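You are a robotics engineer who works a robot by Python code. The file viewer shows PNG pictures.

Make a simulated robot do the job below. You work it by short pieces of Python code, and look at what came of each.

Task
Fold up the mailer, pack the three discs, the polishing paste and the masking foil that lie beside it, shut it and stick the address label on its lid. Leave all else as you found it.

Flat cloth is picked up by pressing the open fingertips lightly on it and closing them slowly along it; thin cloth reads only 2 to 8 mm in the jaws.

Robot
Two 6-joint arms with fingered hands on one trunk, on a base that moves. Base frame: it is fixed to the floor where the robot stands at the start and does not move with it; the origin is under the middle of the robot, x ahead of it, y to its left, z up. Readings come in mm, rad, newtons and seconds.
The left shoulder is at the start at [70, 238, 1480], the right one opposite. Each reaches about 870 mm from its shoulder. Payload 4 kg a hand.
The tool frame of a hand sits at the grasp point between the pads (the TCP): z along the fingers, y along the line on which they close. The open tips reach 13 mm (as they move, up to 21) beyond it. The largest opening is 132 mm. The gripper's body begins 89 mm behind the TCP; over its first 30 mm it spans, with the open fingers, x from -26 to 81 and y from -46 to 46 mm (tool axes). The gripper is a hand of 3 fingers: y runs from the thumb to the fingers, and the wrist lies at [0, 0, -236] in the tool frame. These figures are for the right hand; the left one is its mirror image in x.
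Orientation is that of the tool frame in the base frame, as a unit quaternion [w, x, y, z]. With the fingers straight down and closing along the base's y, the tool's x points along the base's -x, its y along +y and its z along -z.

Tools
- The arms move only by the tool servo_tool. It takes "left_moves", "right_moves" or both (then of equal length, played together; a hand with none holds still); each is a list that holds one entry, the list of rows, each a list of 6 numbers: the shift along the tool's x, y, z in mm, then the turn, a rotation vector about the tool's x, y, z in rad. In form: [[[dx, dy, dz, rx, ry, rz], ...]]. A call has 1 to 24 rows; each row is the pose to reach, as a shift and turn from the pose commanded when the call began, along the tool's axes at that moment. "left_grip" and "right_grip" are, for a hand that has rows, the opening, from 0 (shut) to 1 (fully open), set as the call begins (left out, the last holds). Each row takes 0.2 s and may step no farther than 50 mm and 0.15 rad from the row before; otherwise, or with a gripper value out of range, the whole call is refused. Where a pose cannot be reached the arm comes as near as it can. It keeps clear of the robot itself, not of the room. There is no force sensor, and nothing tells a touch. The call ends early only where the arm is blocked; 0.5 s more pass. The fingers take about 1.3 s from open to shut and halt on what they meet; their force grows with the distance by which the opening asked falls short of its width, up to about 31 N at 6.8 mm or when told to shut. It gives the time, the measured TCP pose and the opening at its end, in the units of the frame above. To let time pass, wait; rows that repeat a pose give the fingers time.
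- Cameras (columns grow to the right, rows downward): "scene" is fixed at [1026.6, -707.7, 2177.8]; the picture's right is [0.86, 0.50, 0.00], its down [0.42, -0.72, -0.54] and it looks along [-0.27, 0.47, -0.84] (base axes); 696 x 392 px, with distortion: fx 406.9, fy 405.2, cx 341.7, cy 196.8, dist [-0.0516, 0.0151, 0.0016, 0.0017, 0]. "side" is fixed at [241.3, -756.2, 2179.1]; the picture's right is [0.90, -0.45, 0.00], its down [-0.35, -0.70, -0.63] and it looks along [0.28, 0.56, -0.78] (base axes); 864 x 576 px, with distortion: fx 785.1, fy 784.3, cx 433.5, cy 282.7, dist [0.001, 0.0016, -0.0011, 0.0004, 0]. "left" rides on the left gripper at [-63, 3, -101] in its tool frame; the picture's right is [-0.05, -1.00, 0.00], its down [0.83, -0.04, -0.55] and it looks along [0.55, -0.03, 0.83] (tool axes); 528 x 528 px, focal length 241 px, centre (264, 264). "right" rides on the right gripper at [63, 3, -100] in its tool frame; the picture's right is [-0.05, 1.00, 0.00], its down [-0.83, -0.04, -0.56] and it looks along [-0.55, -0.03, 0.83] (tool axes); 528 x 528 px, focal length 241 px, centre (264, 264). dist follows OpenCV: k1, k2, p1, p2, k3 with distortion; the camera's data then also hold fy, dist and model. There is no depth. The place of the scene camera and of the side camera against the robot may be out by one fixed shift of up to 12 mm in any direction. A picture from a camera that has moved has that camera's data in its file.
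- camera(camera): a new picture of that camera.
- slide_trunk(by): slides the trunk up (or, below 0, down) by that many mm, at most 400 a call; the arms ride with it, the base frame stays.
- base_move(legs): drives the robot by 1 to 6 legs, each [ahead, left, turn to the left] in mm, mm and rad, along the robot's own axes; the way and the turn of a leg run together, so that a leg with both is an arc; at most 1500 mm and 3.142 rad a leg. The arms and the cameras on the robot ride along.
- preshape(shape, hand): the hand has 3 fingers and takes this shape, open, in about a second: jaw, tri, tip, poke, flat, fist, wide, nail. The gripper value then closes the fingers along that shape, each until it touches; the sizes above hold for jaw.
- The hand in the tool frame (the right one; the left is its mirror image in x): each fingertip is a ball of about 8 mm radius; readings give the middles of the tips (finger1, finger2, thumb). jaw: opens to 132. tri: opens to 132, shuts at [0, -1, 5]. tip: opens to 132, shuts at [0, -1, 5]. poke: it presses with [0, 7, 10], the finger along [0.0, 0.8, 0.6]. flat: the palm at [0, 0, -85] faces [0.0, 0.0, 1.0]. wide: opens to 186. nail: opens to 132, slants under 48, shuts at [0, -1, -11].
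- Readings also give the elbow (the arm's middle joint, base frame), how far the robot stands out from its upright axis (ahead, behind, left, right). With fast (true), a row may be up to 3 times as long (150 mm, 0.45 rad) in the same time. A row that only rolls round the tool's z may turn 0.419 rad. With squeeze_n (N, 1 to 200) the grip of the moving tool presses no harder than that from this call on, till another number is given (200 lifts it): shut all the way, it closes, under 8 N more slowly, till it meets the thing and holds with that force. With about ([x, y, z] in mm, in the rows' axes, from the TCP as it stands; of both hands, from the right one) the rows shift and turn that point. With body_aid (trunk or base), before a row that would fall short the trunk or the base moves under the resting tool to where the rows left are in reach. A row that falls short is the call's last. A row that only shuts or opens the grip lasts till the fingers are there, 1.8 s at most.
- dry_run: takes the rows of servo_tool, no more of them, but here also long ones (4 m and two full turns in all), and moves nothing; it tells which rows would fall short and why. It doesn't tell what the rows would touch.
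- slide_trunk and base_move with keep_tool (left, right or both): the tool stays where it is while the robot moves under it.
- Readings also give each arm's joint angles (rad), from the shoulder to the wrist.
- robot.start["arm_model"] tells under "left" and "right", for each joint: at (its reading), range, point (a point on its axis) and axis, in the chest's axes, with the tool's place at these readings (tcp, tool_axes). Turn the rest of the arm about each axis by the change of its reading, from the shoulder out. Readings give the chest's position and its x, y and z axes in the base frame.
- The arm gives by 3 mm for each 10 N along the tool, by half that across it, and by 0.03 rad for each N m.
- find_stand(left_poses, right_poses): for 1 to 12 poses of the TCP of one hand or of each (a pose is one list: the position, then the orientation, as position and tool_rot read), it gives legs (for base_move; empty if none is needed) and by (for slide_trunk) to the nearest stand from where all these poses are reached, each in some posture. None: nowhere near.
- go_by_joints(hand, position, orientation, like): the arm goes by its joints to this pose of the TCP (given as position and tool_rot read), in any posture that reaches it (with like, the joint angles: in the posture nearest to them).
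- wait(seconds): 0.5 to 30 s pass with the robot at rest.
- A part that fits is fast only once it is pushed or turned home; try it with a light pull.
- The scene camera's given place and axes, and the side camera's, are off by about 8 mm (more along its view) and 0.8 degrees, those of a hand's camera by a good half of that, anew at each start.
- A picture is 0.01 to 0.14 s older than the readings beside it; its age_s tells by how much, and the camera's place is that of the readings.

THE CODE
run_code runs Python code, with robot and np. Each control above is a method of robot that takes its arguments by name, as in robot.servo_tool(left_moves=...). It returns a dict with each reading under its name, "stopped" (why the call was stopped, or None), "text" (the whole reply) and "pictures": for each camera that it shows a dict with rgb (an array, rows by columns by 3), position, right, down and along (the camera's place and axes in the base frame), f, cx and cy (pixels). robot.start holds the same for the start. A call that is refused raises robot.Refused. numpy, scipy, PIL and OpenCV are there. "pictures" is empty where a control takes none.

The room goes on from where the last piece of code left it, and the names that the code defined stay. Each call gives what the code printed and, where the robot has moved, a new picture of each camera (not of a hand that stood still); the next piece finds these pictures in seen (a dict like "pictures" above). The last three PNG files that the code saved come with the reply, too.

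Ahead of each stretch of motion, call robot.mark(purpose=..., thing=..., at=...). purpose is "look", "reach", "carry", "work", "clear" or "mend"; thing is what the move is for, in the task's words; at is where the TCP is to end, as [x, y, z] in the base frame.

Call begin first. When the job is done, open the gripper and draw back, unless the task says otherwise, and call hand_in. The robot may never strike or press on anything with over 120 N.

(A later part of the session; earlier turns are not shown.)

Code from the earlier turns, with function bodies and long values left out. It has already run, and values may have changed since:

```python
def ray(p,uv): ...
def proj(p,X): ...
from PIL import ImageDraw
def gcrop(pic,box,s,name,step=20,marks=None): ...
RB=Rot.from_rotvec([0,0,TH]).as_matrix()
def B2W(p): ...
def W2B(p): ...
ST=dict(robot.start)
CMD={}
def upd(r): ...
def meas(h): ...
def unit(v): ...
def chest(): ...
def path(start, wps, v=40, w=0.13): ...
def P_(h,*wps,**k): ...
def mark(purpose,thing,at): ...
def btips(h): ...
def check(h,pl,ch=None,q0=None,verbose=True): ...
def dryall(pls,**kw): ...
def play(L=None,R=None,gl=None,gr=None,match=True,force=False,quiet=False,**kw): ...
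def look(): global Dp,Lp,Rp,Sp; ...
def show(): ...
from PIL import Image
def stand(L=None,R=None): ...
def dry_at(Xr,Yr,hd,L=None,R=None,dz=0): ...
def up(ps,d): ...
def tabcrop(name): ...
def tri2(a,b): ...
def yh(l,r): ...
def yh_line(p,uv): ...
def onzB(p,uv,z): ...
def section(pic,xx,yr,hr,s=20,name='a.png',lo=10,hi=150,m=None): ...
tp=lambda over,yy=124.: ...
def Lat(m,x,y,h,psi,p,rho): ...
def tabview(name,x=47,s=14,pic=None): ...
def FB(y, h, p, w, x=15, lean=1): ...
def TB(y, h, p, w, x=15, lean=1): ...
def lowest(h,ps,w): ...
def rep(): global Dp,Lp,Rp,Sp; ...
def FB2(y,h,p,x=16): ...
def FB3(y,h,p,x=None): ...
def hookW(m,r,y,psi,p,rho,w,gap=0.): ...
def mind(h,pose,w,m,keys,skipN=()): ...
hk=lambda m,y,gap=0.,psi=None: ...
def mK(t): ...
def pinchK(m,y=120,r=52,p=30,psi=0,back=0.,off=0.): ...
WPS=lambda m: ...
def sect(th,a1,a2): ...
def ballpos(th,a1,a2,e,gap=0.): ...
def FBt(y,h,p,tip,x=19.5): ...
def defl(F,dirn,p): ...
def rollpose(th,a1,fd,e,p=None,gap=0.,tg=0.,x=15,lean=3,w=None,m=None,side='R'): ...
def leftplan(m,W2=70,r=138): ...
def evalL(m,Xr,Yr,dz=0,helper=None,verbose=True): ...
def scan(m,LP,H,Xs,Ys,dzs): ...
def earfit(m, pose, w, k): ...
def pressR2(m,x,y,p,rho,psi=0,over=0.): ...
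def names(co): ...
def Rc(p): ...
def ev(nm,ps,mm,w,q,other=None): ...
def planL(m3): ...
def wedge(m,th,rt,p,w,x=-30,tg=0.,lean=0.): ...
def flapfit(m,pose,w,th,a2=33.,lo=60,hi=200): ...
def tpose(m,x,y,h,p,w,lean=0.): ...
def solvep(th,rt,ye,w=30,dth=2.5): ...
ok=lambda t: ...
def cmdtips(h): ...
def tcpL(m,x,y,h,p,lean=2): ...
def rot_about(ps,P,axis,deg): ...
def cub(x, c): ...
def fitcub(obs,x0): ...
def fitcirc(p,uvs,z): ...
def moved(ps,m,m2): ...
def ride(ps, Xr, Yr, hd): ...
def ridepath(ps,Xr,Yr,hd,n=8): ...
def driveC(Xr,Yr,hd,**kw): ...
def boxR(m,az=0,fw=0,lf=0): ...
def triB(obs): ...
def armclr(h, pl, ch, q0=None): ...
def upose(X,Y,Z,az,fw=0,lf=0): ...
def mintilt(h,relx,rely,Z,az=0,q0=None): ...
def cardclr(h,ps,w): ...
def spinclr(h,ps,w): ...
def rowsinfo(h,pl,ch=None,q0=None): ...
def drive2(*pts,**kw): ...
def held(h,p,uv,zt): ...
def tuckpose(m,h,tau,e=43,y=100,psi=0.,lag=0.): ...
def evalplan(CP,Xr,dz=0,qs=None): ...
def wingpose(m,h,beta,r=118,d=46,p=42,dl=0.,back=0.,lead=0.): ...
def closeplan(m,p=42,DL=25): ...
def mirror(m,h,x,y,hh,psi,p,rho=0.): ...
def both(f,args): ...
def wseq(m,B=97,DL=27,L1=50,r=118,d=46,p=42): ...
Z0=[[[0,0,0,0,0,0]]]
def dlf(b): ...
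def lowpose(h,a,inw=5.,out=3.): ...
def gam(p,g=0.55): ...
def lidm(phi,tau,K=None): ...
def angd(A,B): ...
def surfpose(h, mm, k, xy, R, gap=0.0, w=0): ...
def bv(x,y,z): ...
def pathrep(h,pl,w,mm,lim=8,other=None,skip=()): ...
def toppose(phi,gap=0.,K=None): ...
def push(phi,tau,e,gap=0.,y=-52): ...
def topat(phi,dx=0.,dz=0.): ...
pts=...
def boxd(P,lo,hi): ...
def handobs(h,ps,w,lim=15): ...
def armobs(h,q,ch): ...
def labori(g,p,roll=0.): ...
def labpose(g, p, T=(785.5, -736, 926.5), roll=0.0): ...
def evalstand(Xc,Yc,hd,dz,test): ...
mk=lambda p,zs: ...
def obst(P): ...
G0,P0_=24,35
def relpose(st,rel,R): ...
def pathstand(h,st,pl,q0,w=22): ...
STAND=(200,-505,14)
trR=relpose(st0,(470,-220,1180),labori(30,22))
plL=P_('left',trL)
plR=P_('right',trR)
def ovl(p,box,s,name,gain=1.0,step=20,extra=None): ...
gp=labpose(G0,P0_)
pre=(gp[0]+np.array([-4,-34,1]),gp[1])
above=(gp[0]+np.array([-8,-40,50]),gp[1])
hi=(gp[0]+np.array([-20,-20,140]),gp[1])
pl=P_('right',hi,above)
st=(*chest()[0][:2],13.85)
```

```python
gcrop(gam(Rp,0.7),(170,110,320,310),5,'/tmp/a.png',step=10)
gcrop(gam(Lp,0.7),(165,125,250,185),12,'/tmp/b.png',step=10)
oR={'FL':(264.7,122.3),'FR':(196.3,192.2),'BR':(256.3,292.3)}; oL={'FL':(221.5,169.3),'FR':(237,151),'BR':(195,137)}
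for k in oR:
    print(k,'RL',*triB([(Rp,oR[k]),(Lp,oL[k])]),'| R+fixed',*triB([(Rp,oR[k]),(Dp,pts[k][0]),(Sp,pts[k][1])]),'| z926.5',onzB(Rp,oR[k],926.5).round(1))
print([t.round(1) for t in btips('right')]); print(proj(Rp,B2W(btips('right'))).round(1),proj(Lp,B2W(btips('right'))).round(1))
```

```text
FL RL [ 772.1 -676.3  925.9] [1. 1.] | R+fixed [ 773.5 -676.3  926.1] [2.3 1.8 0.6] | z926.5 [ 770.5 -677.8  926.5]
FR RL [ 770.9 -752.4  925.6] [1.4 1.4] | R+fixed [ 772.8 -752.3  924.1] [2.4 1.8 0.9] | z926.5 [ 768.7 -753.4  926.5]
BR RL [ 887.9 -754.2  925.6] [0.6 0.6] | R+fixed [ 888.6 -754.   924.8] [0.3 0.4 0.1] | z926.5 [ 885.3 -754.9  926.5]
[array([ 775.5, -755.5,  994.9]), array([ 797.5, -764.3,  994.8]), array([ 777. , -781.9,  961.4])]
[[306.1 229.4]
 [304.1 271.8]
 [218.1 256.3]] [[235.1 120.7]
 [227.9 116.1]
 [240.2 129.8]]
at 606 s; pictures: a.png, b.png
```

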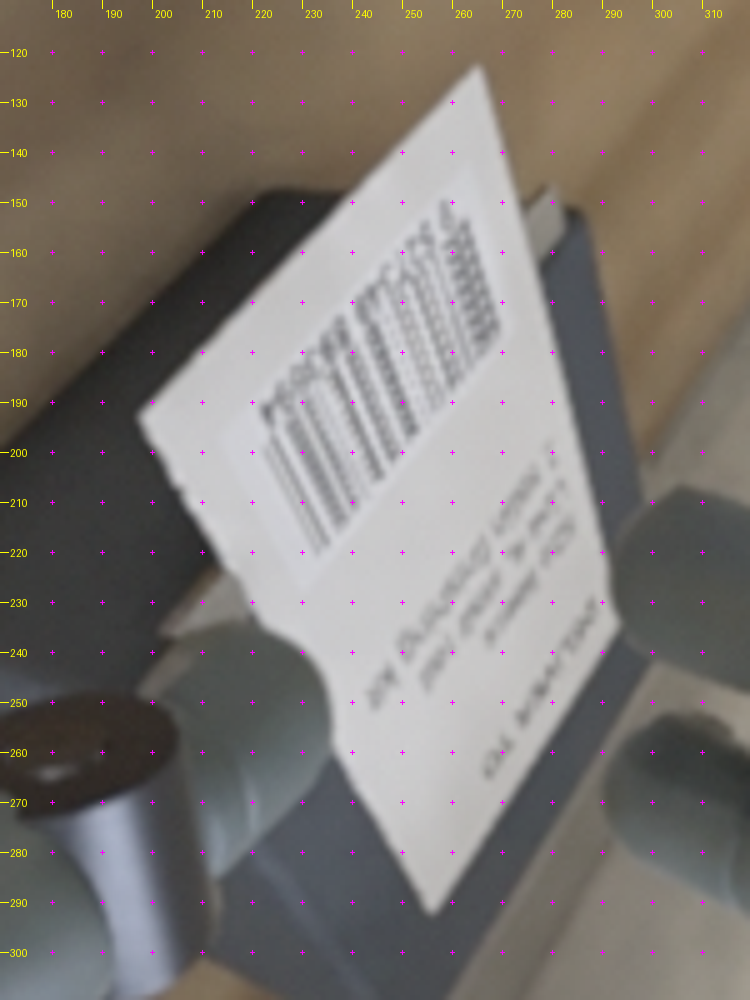

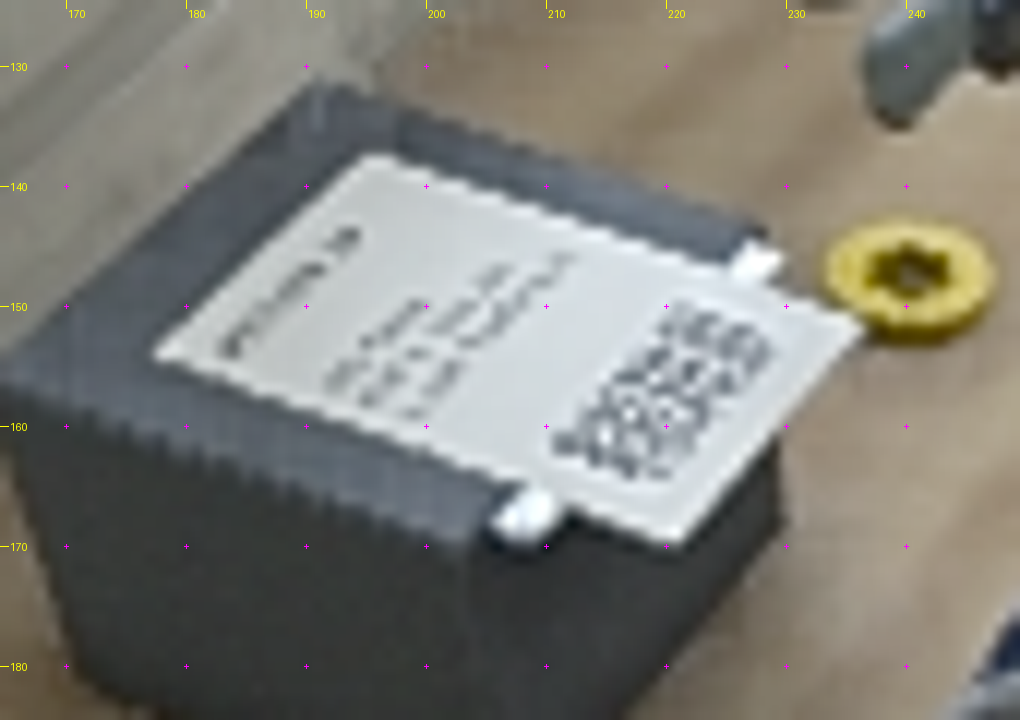

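```python
comp=np.array([-1.5,0,-1.8])
g_=labpose(G0,P0_,T=(784.5,-735,925.7)); gp=(g_[0]+comp,g_[1]); pre=(gp[0]+np.array([-4,-35,2]),gp[1])
pl=P_('right',pre+(22,),gp+(12,))
mark('reach','address label',gp[0])
play(R=pl)
look()
ovl(Rp,(100,100,420,420),3,'/tmp/a.png',step=50,gain=1.3)
gcrop(gam(Lp,0.7),(175,90,310,200),7,'/tmp/b.png',step=10)
print([t.round(1) for t in btips('right')])
```

```text
left p [ 545.4 -346.1 1188.4] cmd-meas [ 0.3 -0.7  0.1] dang 0.5 w 0.1 q [-0.14, 0.236, 0.0, 2.215, 1.316, -1.536, 0.564]
right p [ 784.5 -732.   927.7] cmd-meas [-0.6 -1.1 -1.2] dang 0.3 w 24.1 q [0.161, 0.553, 0.0, 0.887, 1.677, -1.108, -1.784]
chest [ 197.1 -496.6 1480. ] [0.02, 0.1, 13.85]
[array([ 780. , -713.5,  941.4]), array([ 802. , -722.3,  941.3]), array([ 781.5, -739.9,  907.9])]
at 608 s; pictures: scene, right, side, a.png, b.png
```

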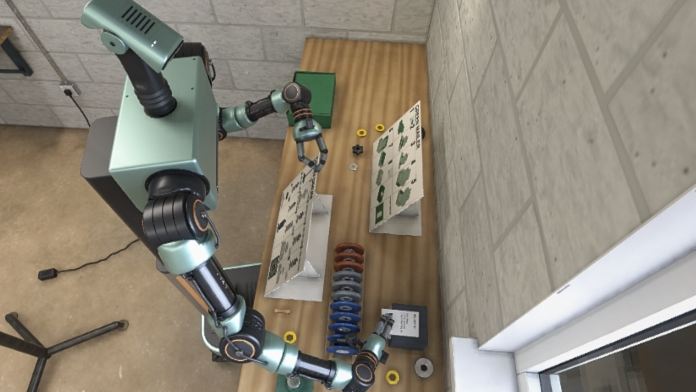

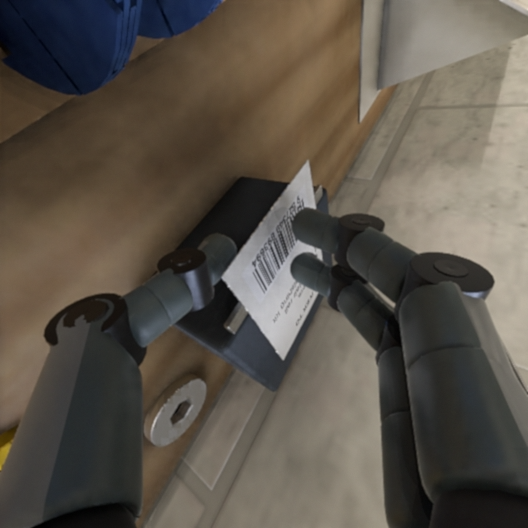

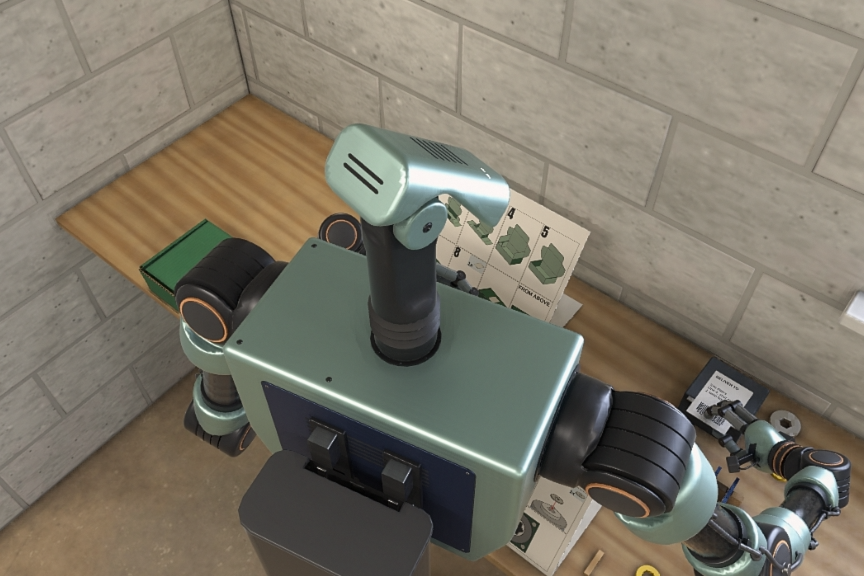

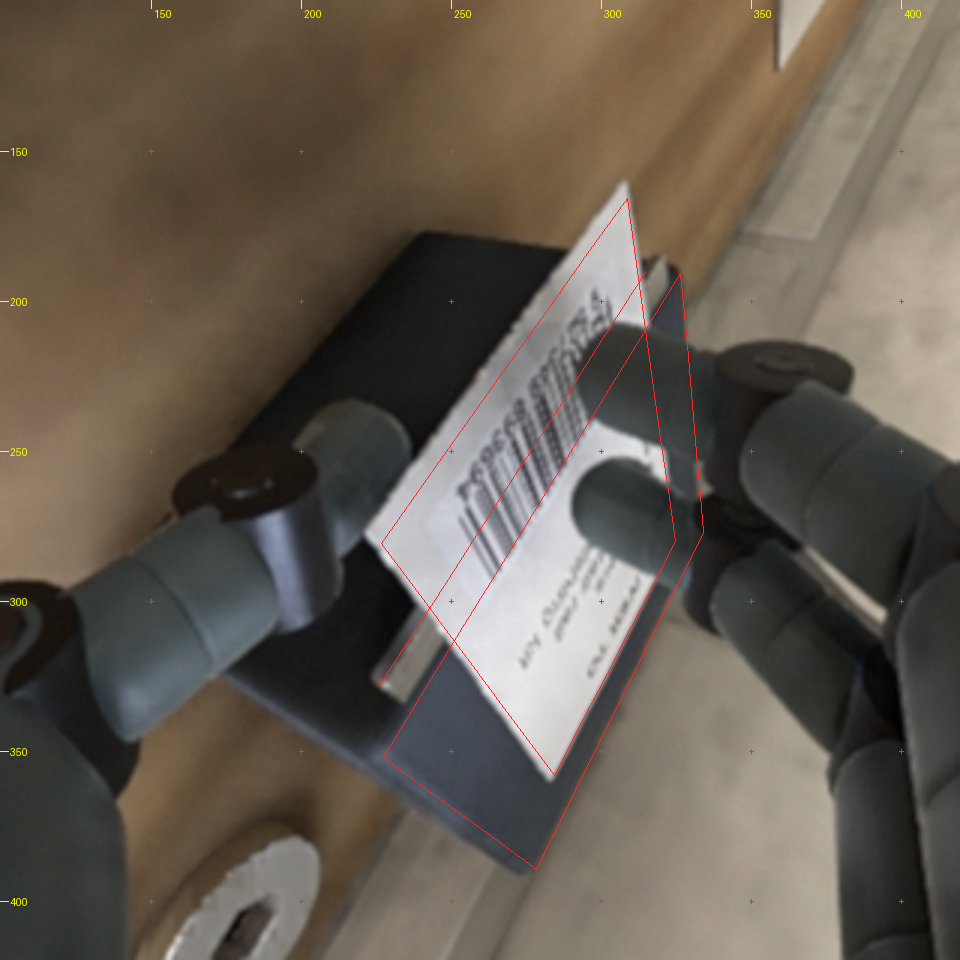

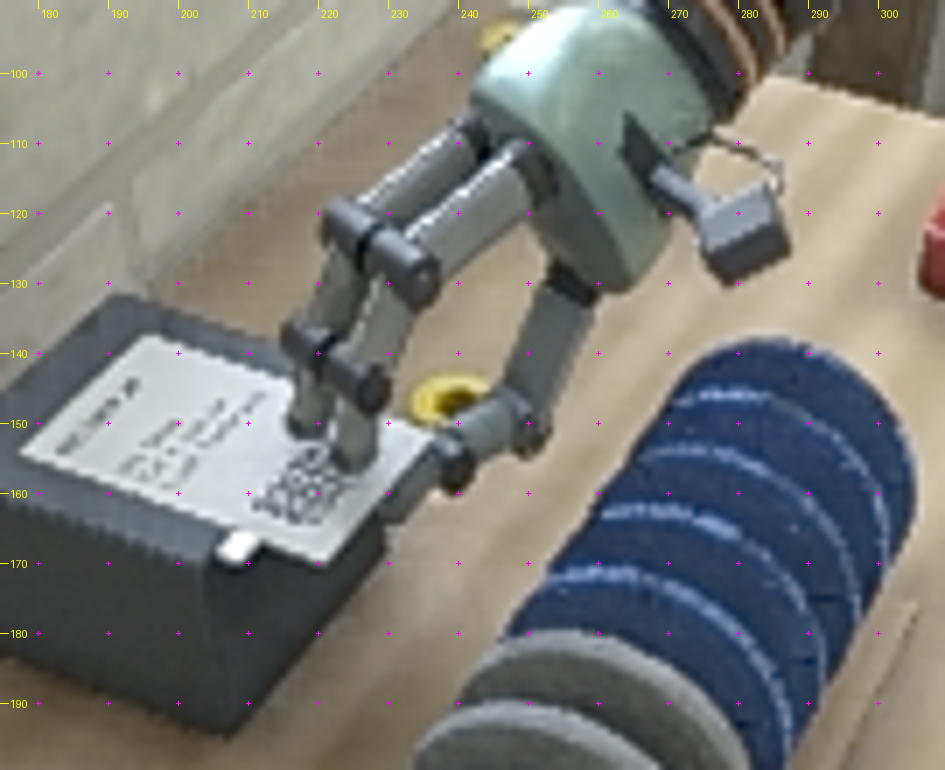

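```python
p0,R0_=CMD['right']; tg=(p0+np.array([0.5,-1,1.]),R0_)
play(R=[tg],gr=0.,squeeze_n=8,quiet=True)
r=upd(robot.servo_tool(right_moves=Z0,right_grip=0.))
show(); look()
ovl(Rp,(100,100,420,420),3,'/tmp/a.png',step=50,gain=1.3)
gcrop(gam(Lp,0.7),(175,90,310,200),7,'/tmp/b.png',step=10)
print([t.round(1) for t in btips('right')])
```

```text
left p [ 546.1 -346.9 1188.6] cmd-meas [-0.5  0.2 -0.1] dang 0.2 w 0.1 q [-0.14, 0.236, 0.0, 2.215, 1.316, -1.538, 0.564]
right p [ 785.6 -732.9  930.8] cmd-meas [-1.3 -1.2 -3.3] dang 0.4 w 0.3 q [0.162, 0.557, 0.0, 0.885, 1.679, -1.11, -1.785]
chest [ 196.8 -496.9 1480.1] [0.03, 0.09, 13.85]
[array([ 779.3, -720.2,  934.9]), array([ 800.8, -728.1,  934.8]), array([ 784.9, -734.1,  922.1])]
at 612 s; pictures: scene, right, side, a.png, b.png
```

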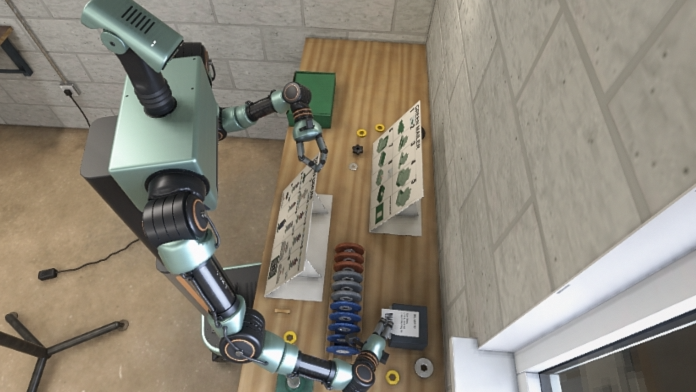

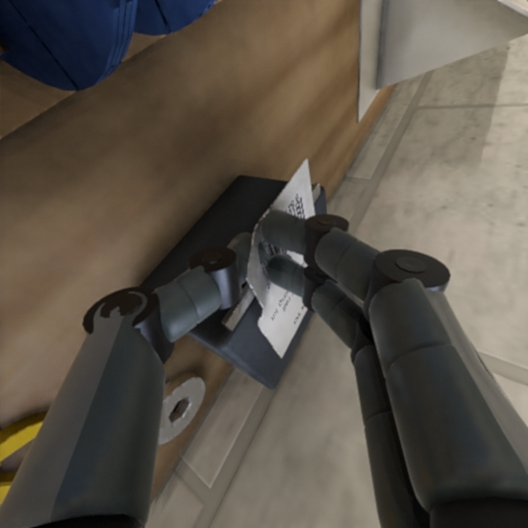

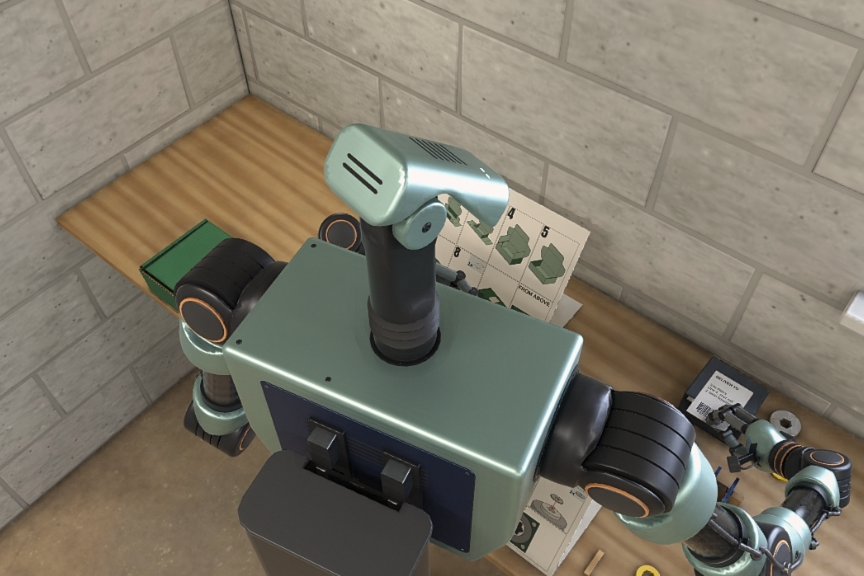

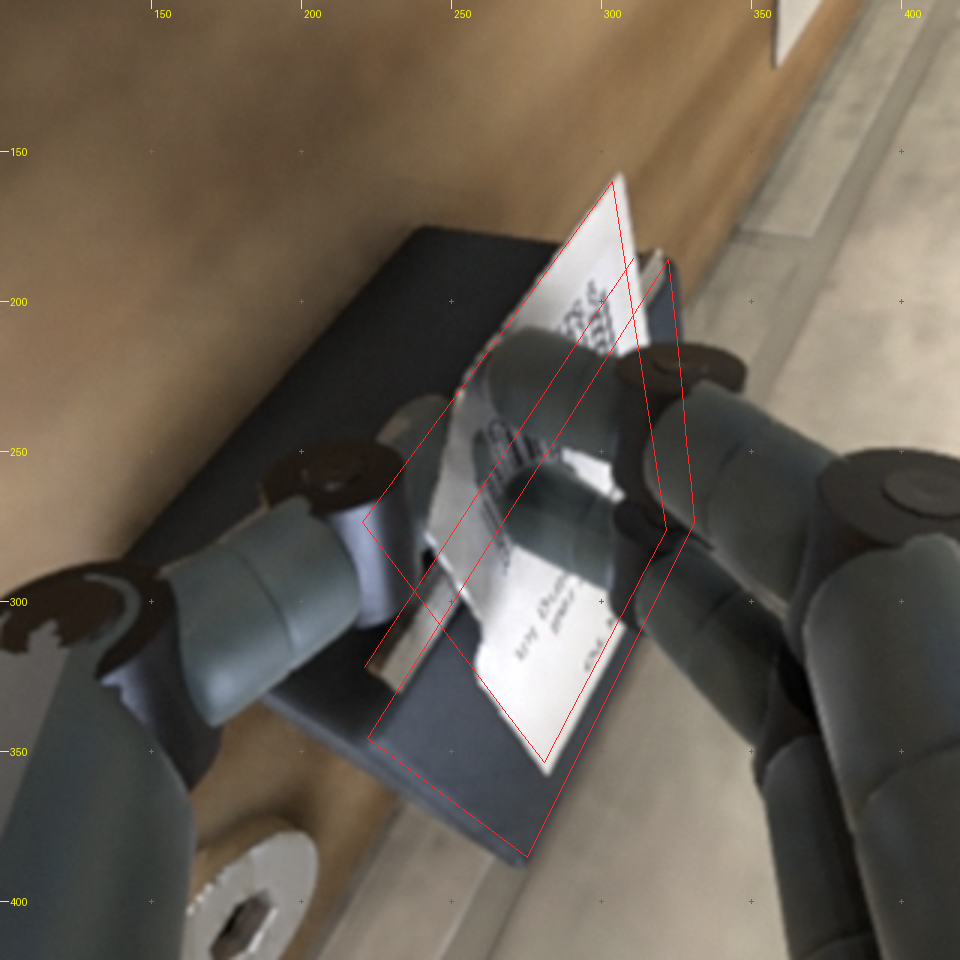

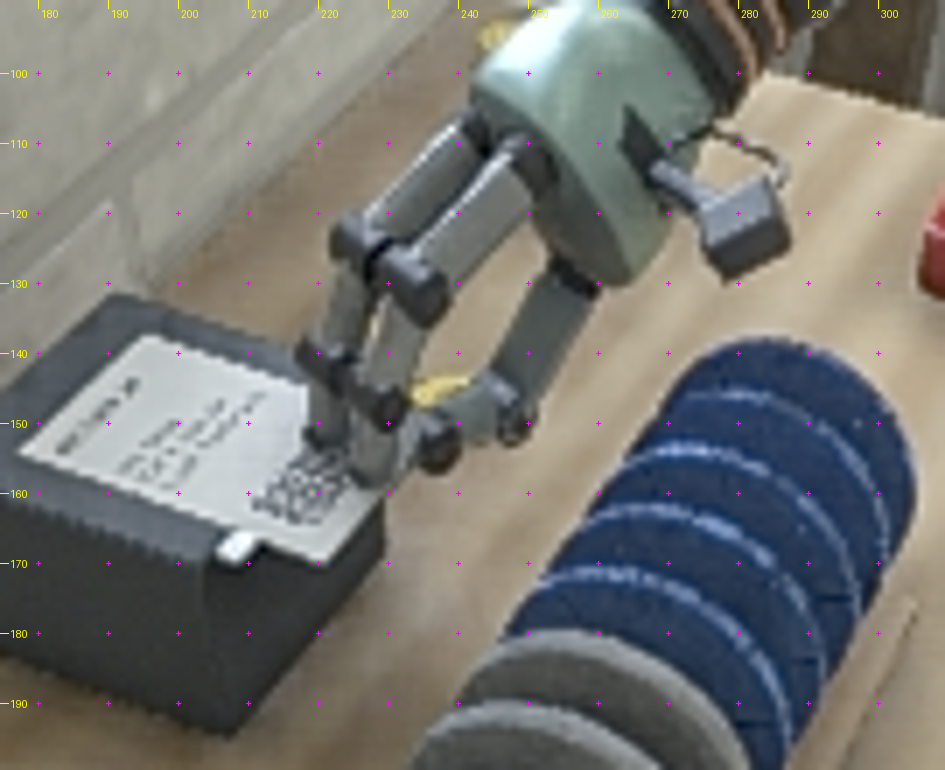

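```python
GP=CMD['right']
def peel(s): return (GP[0]+np.array([0.44,0.03,0.9])*s-np.array([min(s,12)*0.2,0,0]),GP[1])
pl=[peel(s) for s in (5,12,20,29,38,47)]
check('right',pl+[peel(100),peel(130)])
mark('carry','address label (peel it off)',pl[-1][0])
play(R=pl)
look()
gcrop(gam(Rp,0.7),(100,100,420,420),3,'/tmp/a.png',step=50)
gcrop(gam(Lp,0.7),(165,70,300,190),7,'/tmp/b.png',step=10)
gcrop(gam(Dp,0.8),(660,335,800,470),7,'/tmp/c.png',step=10)
print([t.round(1) for t in btips('right')])
```

```text
right n 8 ikerr 0.0 margin 0.82 self 0.70 |j6|>1.12 jump 0.14 armYmax -784 armZmin 1013 q [0.24, 0.66, 0.0, 1.12, 1.6, -1.18, -1.44]
left p [ 546.4 -346.8 1188.6] cmd-meas [-0.7  0.1 -0.1] dang 0.3 w 0.1 q [-0.14, 0.236, 0.0, 2.215, 1.316, -1.536, 0.564]
right p [ 804.1 -730.6  971.1] cmd-meas [-1.5 -2.  -1.3] dang 0.3 w 0.3 q [0.157, 0.602, 0.0, 1.018, 1.653, -1.124, -1.639]
chest [ 197.3 -496.8 1480. ] [0.02, 0.11, 13.85]
[array([ 795.9, -719.9,  973.3]), array([ 817.9, -729.2,  972.7]), array([ 803.4, -731.8,  962.9])]
at 614 s; pictures: scene, right, side, a.png, b.png, c.png
```

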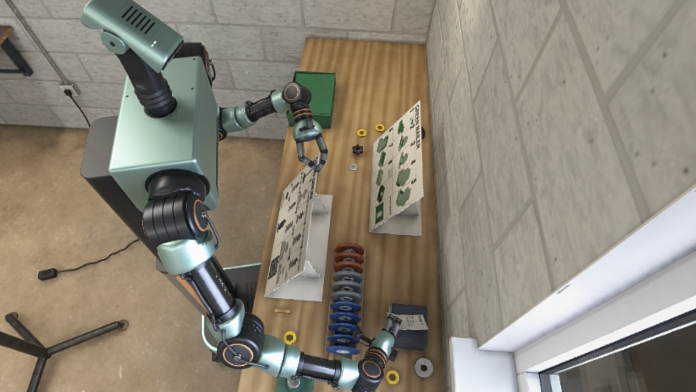

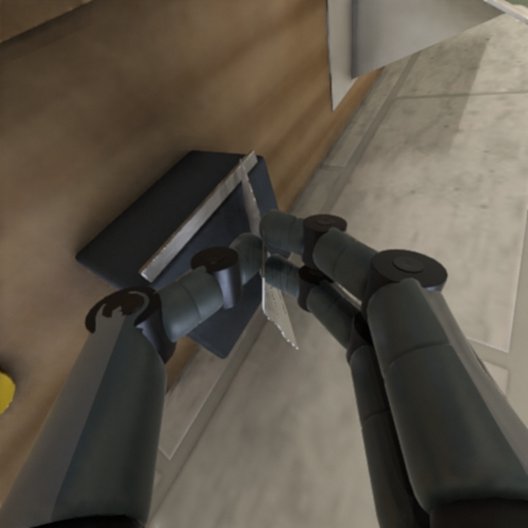

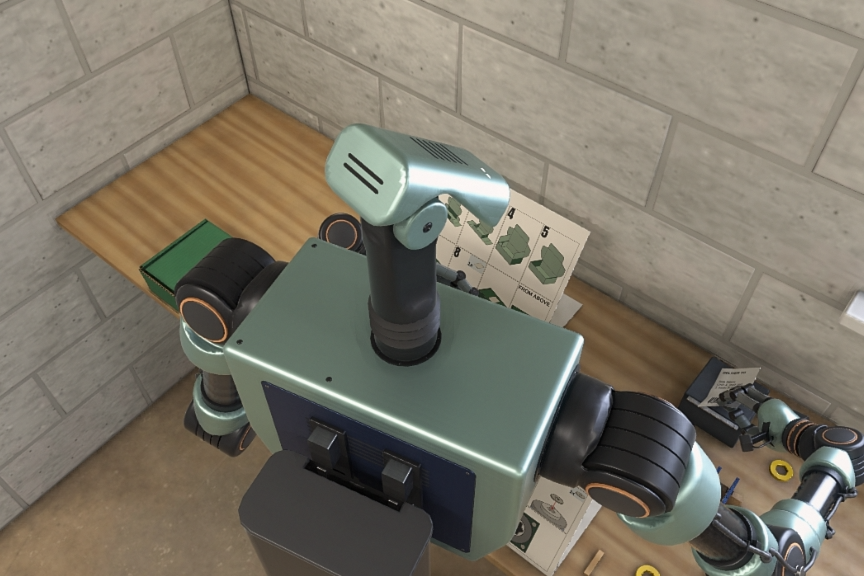

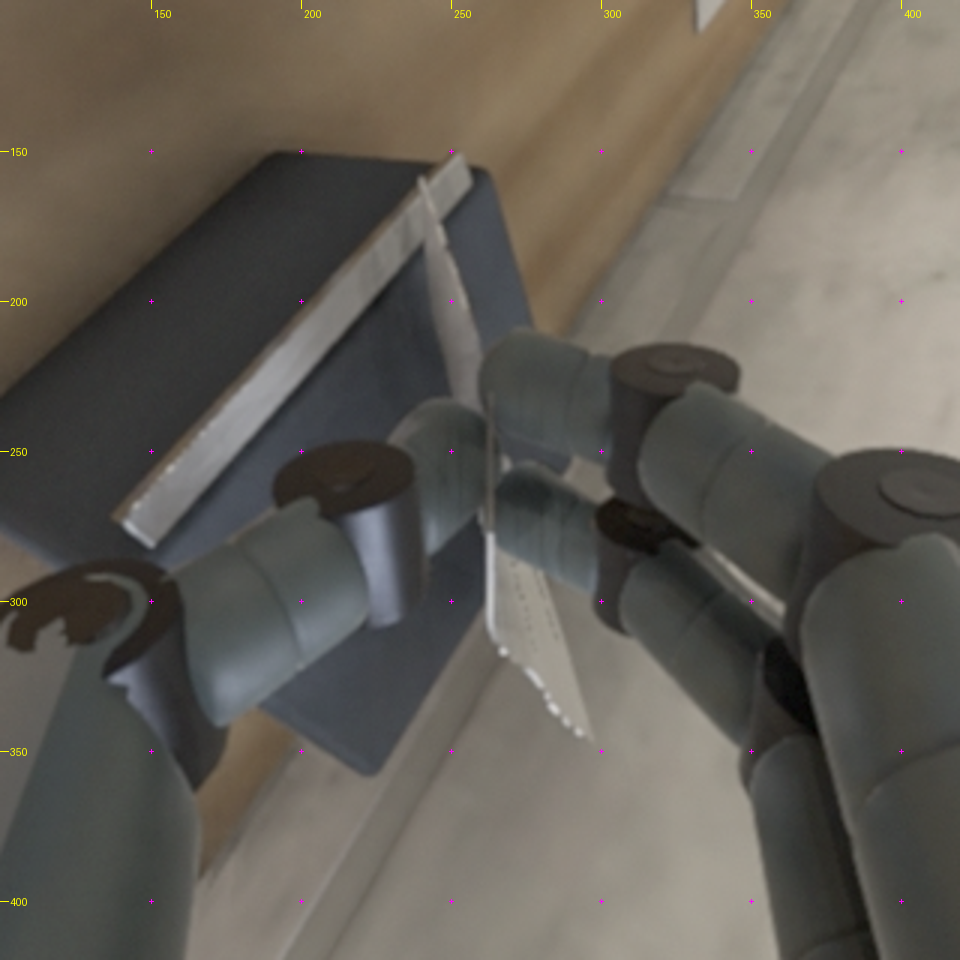

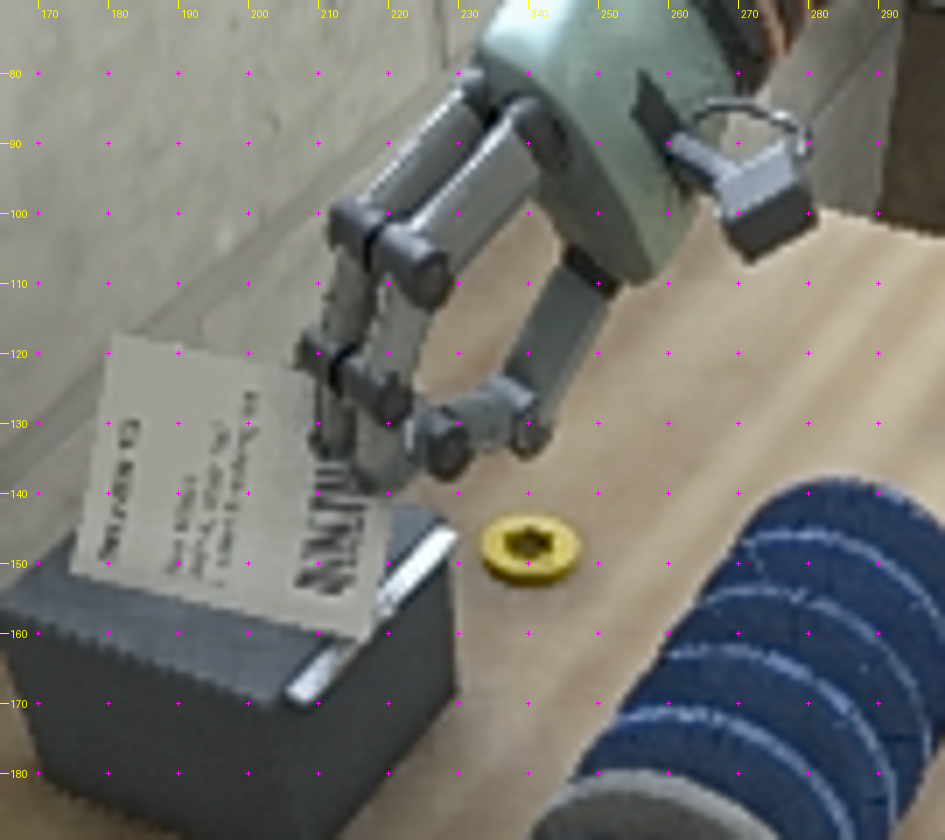

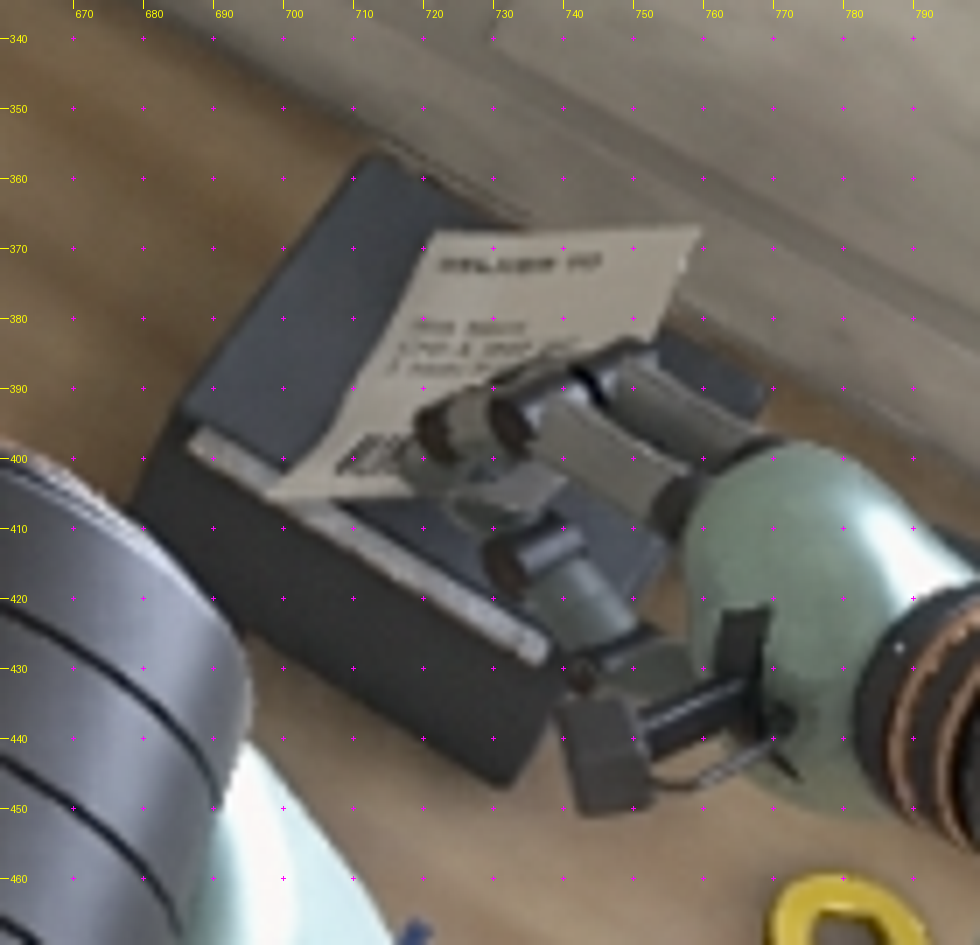

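```python
gcrop(gam(Sp,0.8),(370,290,440,360),12,'/tmp/a.png',step=10)
oL={'FL':(216.5,161.3),'BL':(174.5,151.2),'BR':(180.8,117.2)}; oD={'FL':(697,405.3),'BL':(721.5,367.5),'BR':(759.5,366.7)}; oR={'FL':(240,158.5),'BR':(297,346)}
for k in oL: print(k,*triB([(Lp,oL[k]),(Dp,oD[k])]+([(Rp,oR[k])] if k in oR else [])))
```

```text
FL [ 789.9 -687.   934.5] [0.6 1.6 1.7]
BL [ 901.5 -684.5  925.5] [0.5 0.5]
BR [ 908.1 -741.7  975.5] [1.2 0.4 1.1]
at 614 s; pictures: a.png
```

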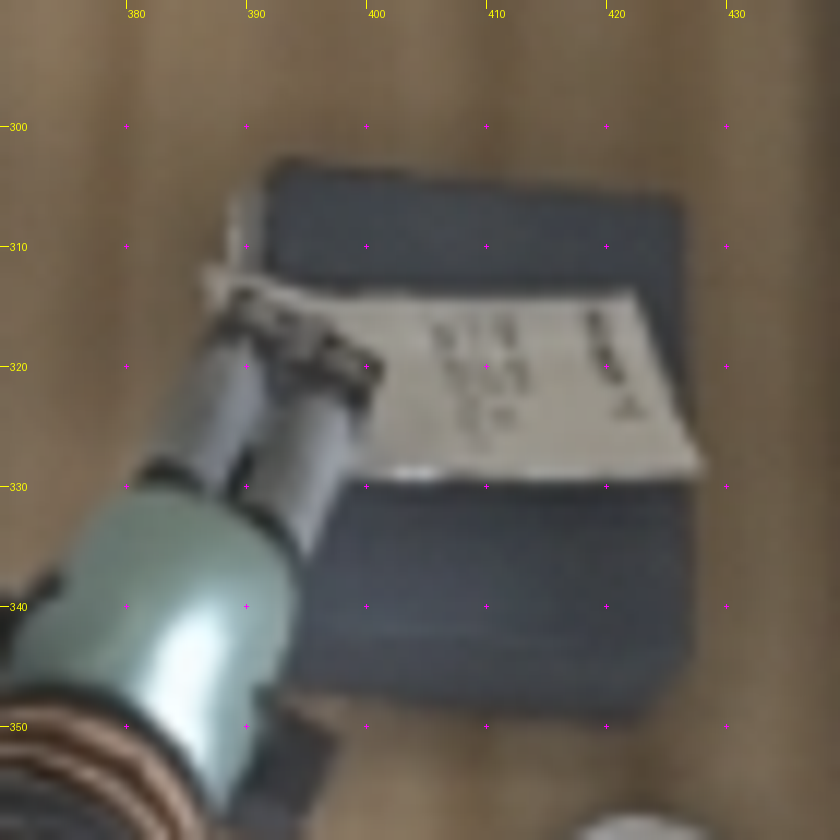

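```python
p0,R0_=CMD['right']; tg=(p0+np.array([-12,0,75.]),R0_)
mark('carry','address label',tg[0])
play(R=P_('right',(p0+np.array([0,0,24.]),R0_,12),tg+(20,)))
look()
gcrop(gam(Rp,0.7),(100,100,420,420),3,'/tmp/a.png',step=50)
gcrop(gam(Lp,0.7),(150,30,290,170),7,'/tmp/b.png',step=10)
gcrop(gam(Dp,0.8),(680,310,820,450),7,'/tmp/c.png',step=10)
print([t.round(1) for t in btips('right')])
```

```text
left p [ 545.9 -347.1 1188.7] cmd-meas [-0.2  0.4 -0.2] dang 0.3 w 0.1 q [-0.14, 0.236, 0.0, 2.215, 1.316, -1.538, 0.564]
right p [ 791.3 -729.8 1044.8] cmd-meas [-0.6 -2.8 -0. ] dang 0.3 w 0.3 q [-0.002, 0.764, 0.0, 1.372, 1.723, -1.061, -1.386]
chest [ 196.5 -495.8 1480.5] [0.04, 0.08, 13.86]
[array([ 783. , -719.1, 1046.9]), array([ 805. , -728.4, 1046.4]), array([ 790.5, -731. , 1036.6])]
at 616 s; pictures: scene, right, side, a.png, b.png, c.png
```

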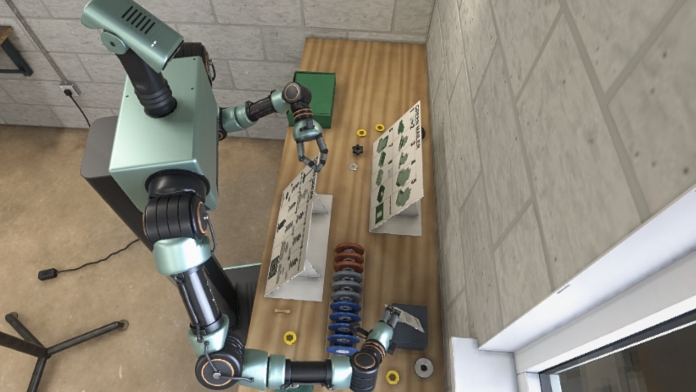

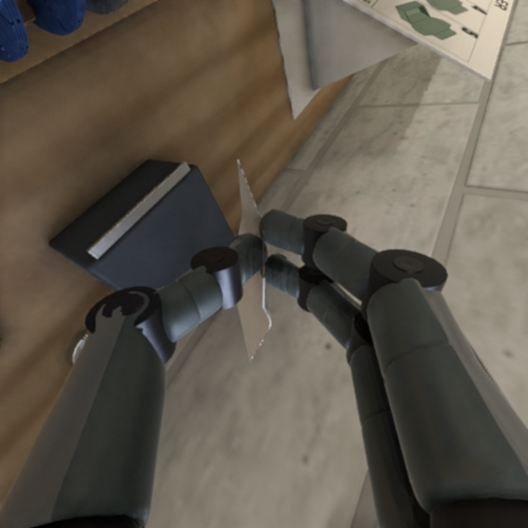

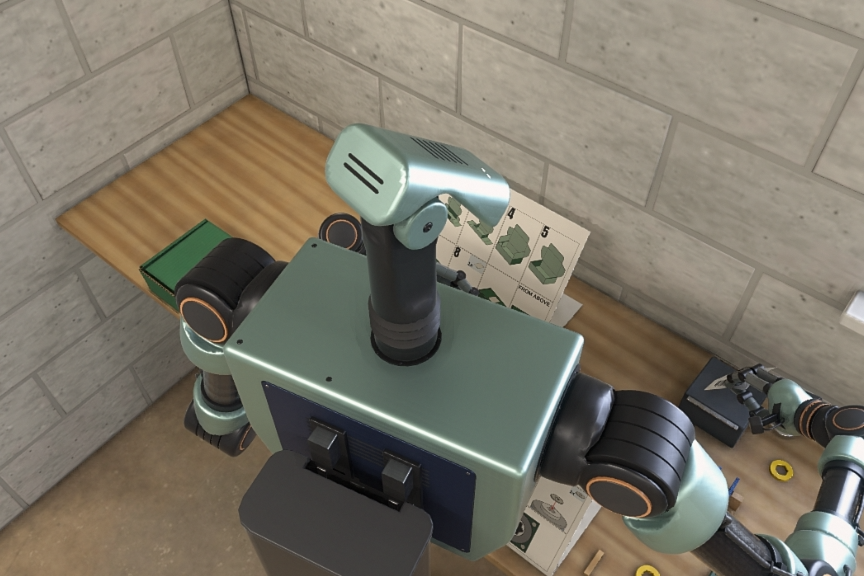

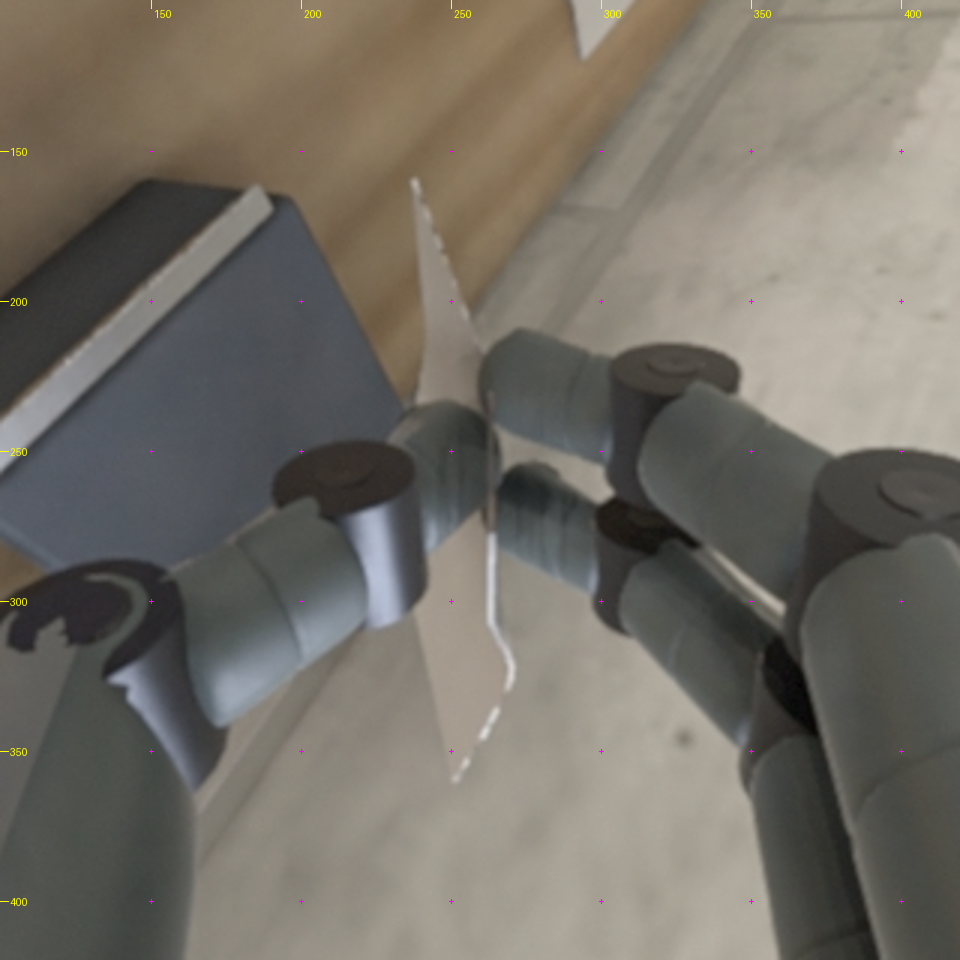

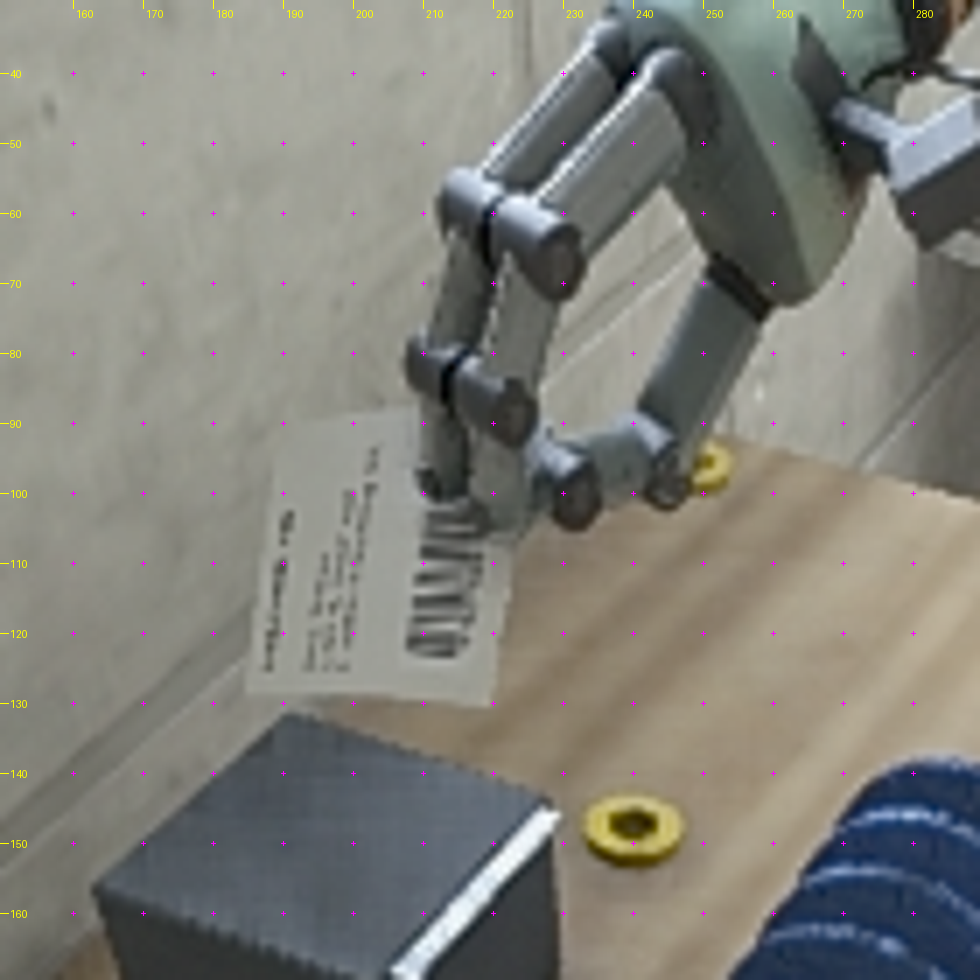

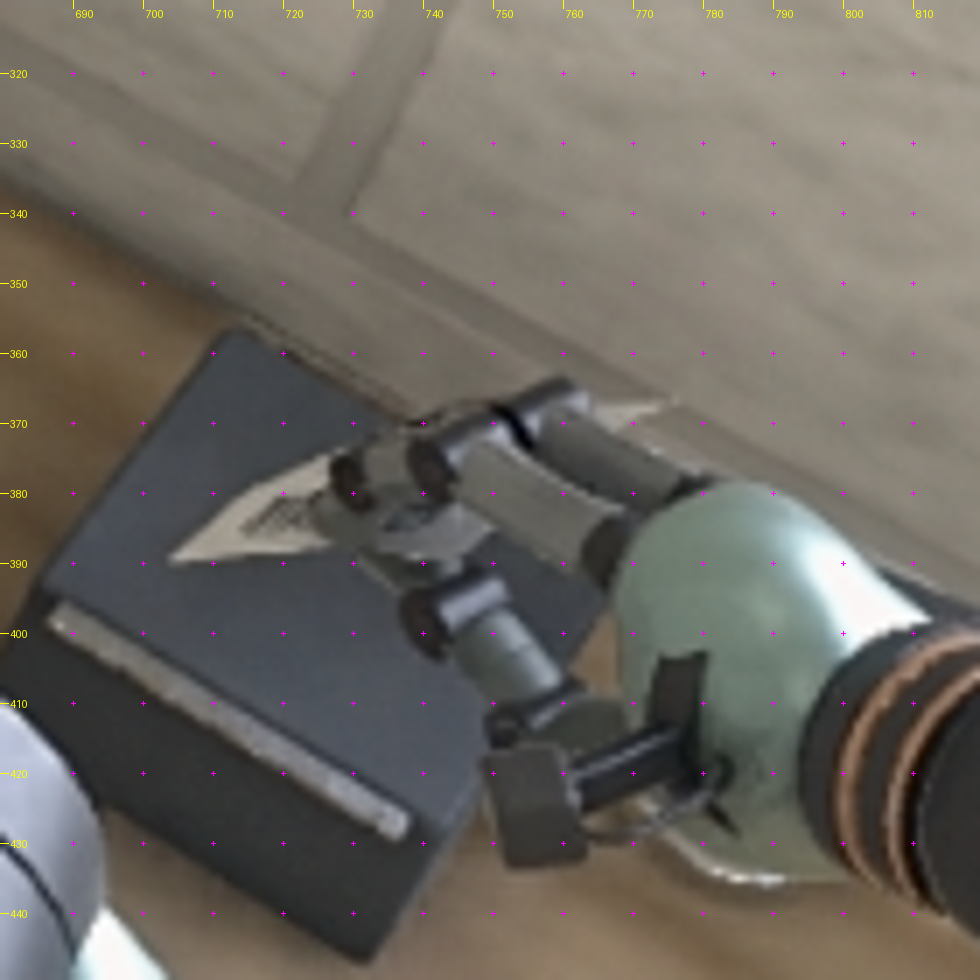

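```python
gcrop(gam(Sp,0.8),(370,290,440,360),12,'/tmp/a.png',step=10)
ob={'FL':[(Lp,(219.5,130.5)),(Dp,(703.5,389.7)),(Rp,(237.7,158.7))],'BR':[(Lp,(189,90)),(Dp,(776.5,367)),(Rp,(251,360))]}
P,R=meas('right'); LC={}
for k,o in ob.items():
    X,r_=triB(o); LC[k]=R.T@(X-P); print(k,X,r_,LC[k].round(1))
# BL on the left camera's ray, 77 from BR and 116 from FL
o,v=ray(Lp,(184.5,128.7)); o,v=W2B(o),RB.T@v
for t in np.arange(480,640,10.):
    X=o+unit(v)*t; l=R.T@(X-P)
    if abs(np.linalg.norm(l-LC['FL'])-116)<15: print(X.round(0),l.round(0),np.linalg.norm(l-LC['FL']).round(0),np.linalg.norm(l-LC['BR']).round(0),proj(Rp,B2W(X[None]))[0].round(0),proj(Sp,B2W(X[None]))[0].round(1))
```

```text
FL [ 774.  -687.3 1008.6] [0.5 1.1 1.4] [ 33.2 -11.2  46.8]
BR [ 888.1 -765.9 1023.8] [1.2 0.9 0.8] [-103.   -14.1   17.5]
[ 874. -705.  976.] [-65. -25.  86.] 106.0 79.0 [239. 269.] [416.  315.2]
at 616 s; pictures: a.png
```

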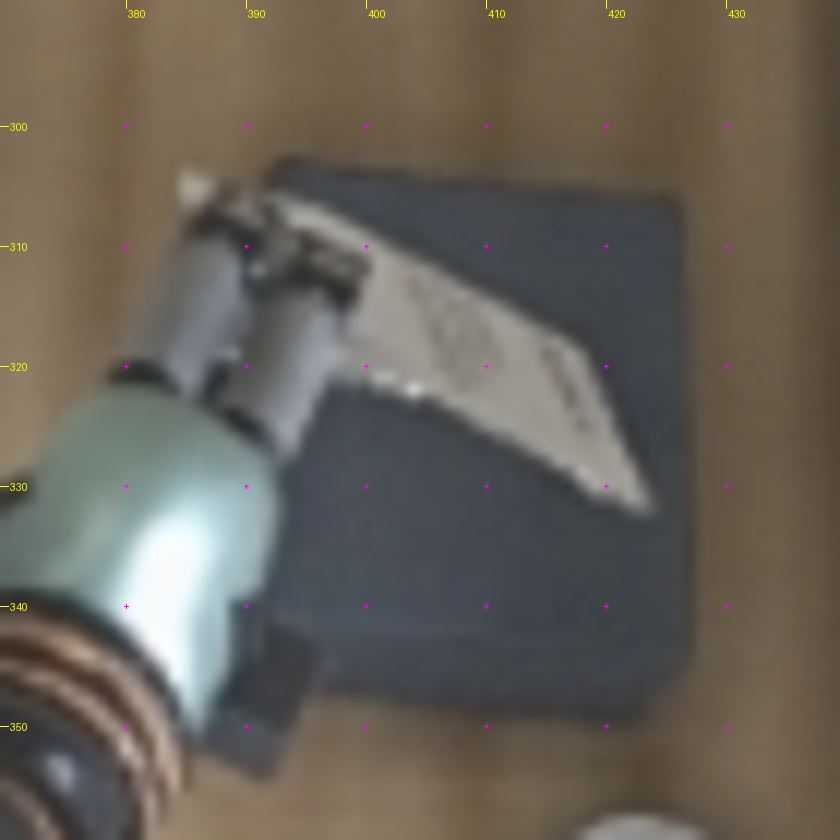

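```python
ob={'FL':[(Lp,(219.5,130.5)),(Dp,(703.5,389.7)),(Rp,(237.7,158.7)),(Sp,(384.3,303.8))],'BR':[(Lp,(189,90)),(Dp,(776.5,367)),(Rp,(251,360)),(Sp,(424.3,332.3))],'BL':[(Lp,(184.5,128.7)),(Sp,(418.3,318.5))]}
for k,o in ob.items():
    X,r_=triB(o); LC[k]=R.T@(X-P); print(k,X,r_,LC[k].round(1))
LC['FR']=LC['FL']+LC['BR']-LC['BL']; print('FR',LC['FR'].round(1))
print([np.linalg.norm(LC[a]-LC[b]).round(1) for a,b in (('FL','BL'),('BL','BR'),('FL','BR'))])
ex=unit(LC['BL']-LC['FL']); ey=unit(LC['BL']-LC['BR']); en=unit(np.cross(ex,ey)); print(ex.round(2),ey.round(2),en.round(2),'ex.ey',ex@ey)
print('pinch in label coords from FR', (np.array([0,0,4.5])-LC['FR'])@np.array([ex,ey,en]).T)
print('world ex',(R@ex).round(2),'ey',(R@ey).round(2))
```

```text
FL [ 774.9 -687.6 1008.1] [0.2 0.6 2.1 1.5] [ 32.3 -11.6  47.1]
BR [ 887.9 -765.7 1023.9] [1.2 1.  0.7 0.3] [-102.8  -13.9   17.5]
BL [ 880.9 -712.7  970. ] [0.6 0.6] [-74.6 -31.8  85.7]
FR [  4.1   6.3 -21. ]
[np.float64(115.4), np.float64(75.9), np.float64(138.3)]
[-0.9 -0.2  0.3] [ 0.4 -0.2  0.9] [-0.1  1.   0.3] ex.ey -0.0021356410291895386
pinch in label coords from FR [13.4 22.9  1.5]
world ex [ 0.9 -0.2 -0.3] ey [-0.1  0.7 -0.7]
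at 616 s; pictures: none, as the robot has not moved
```

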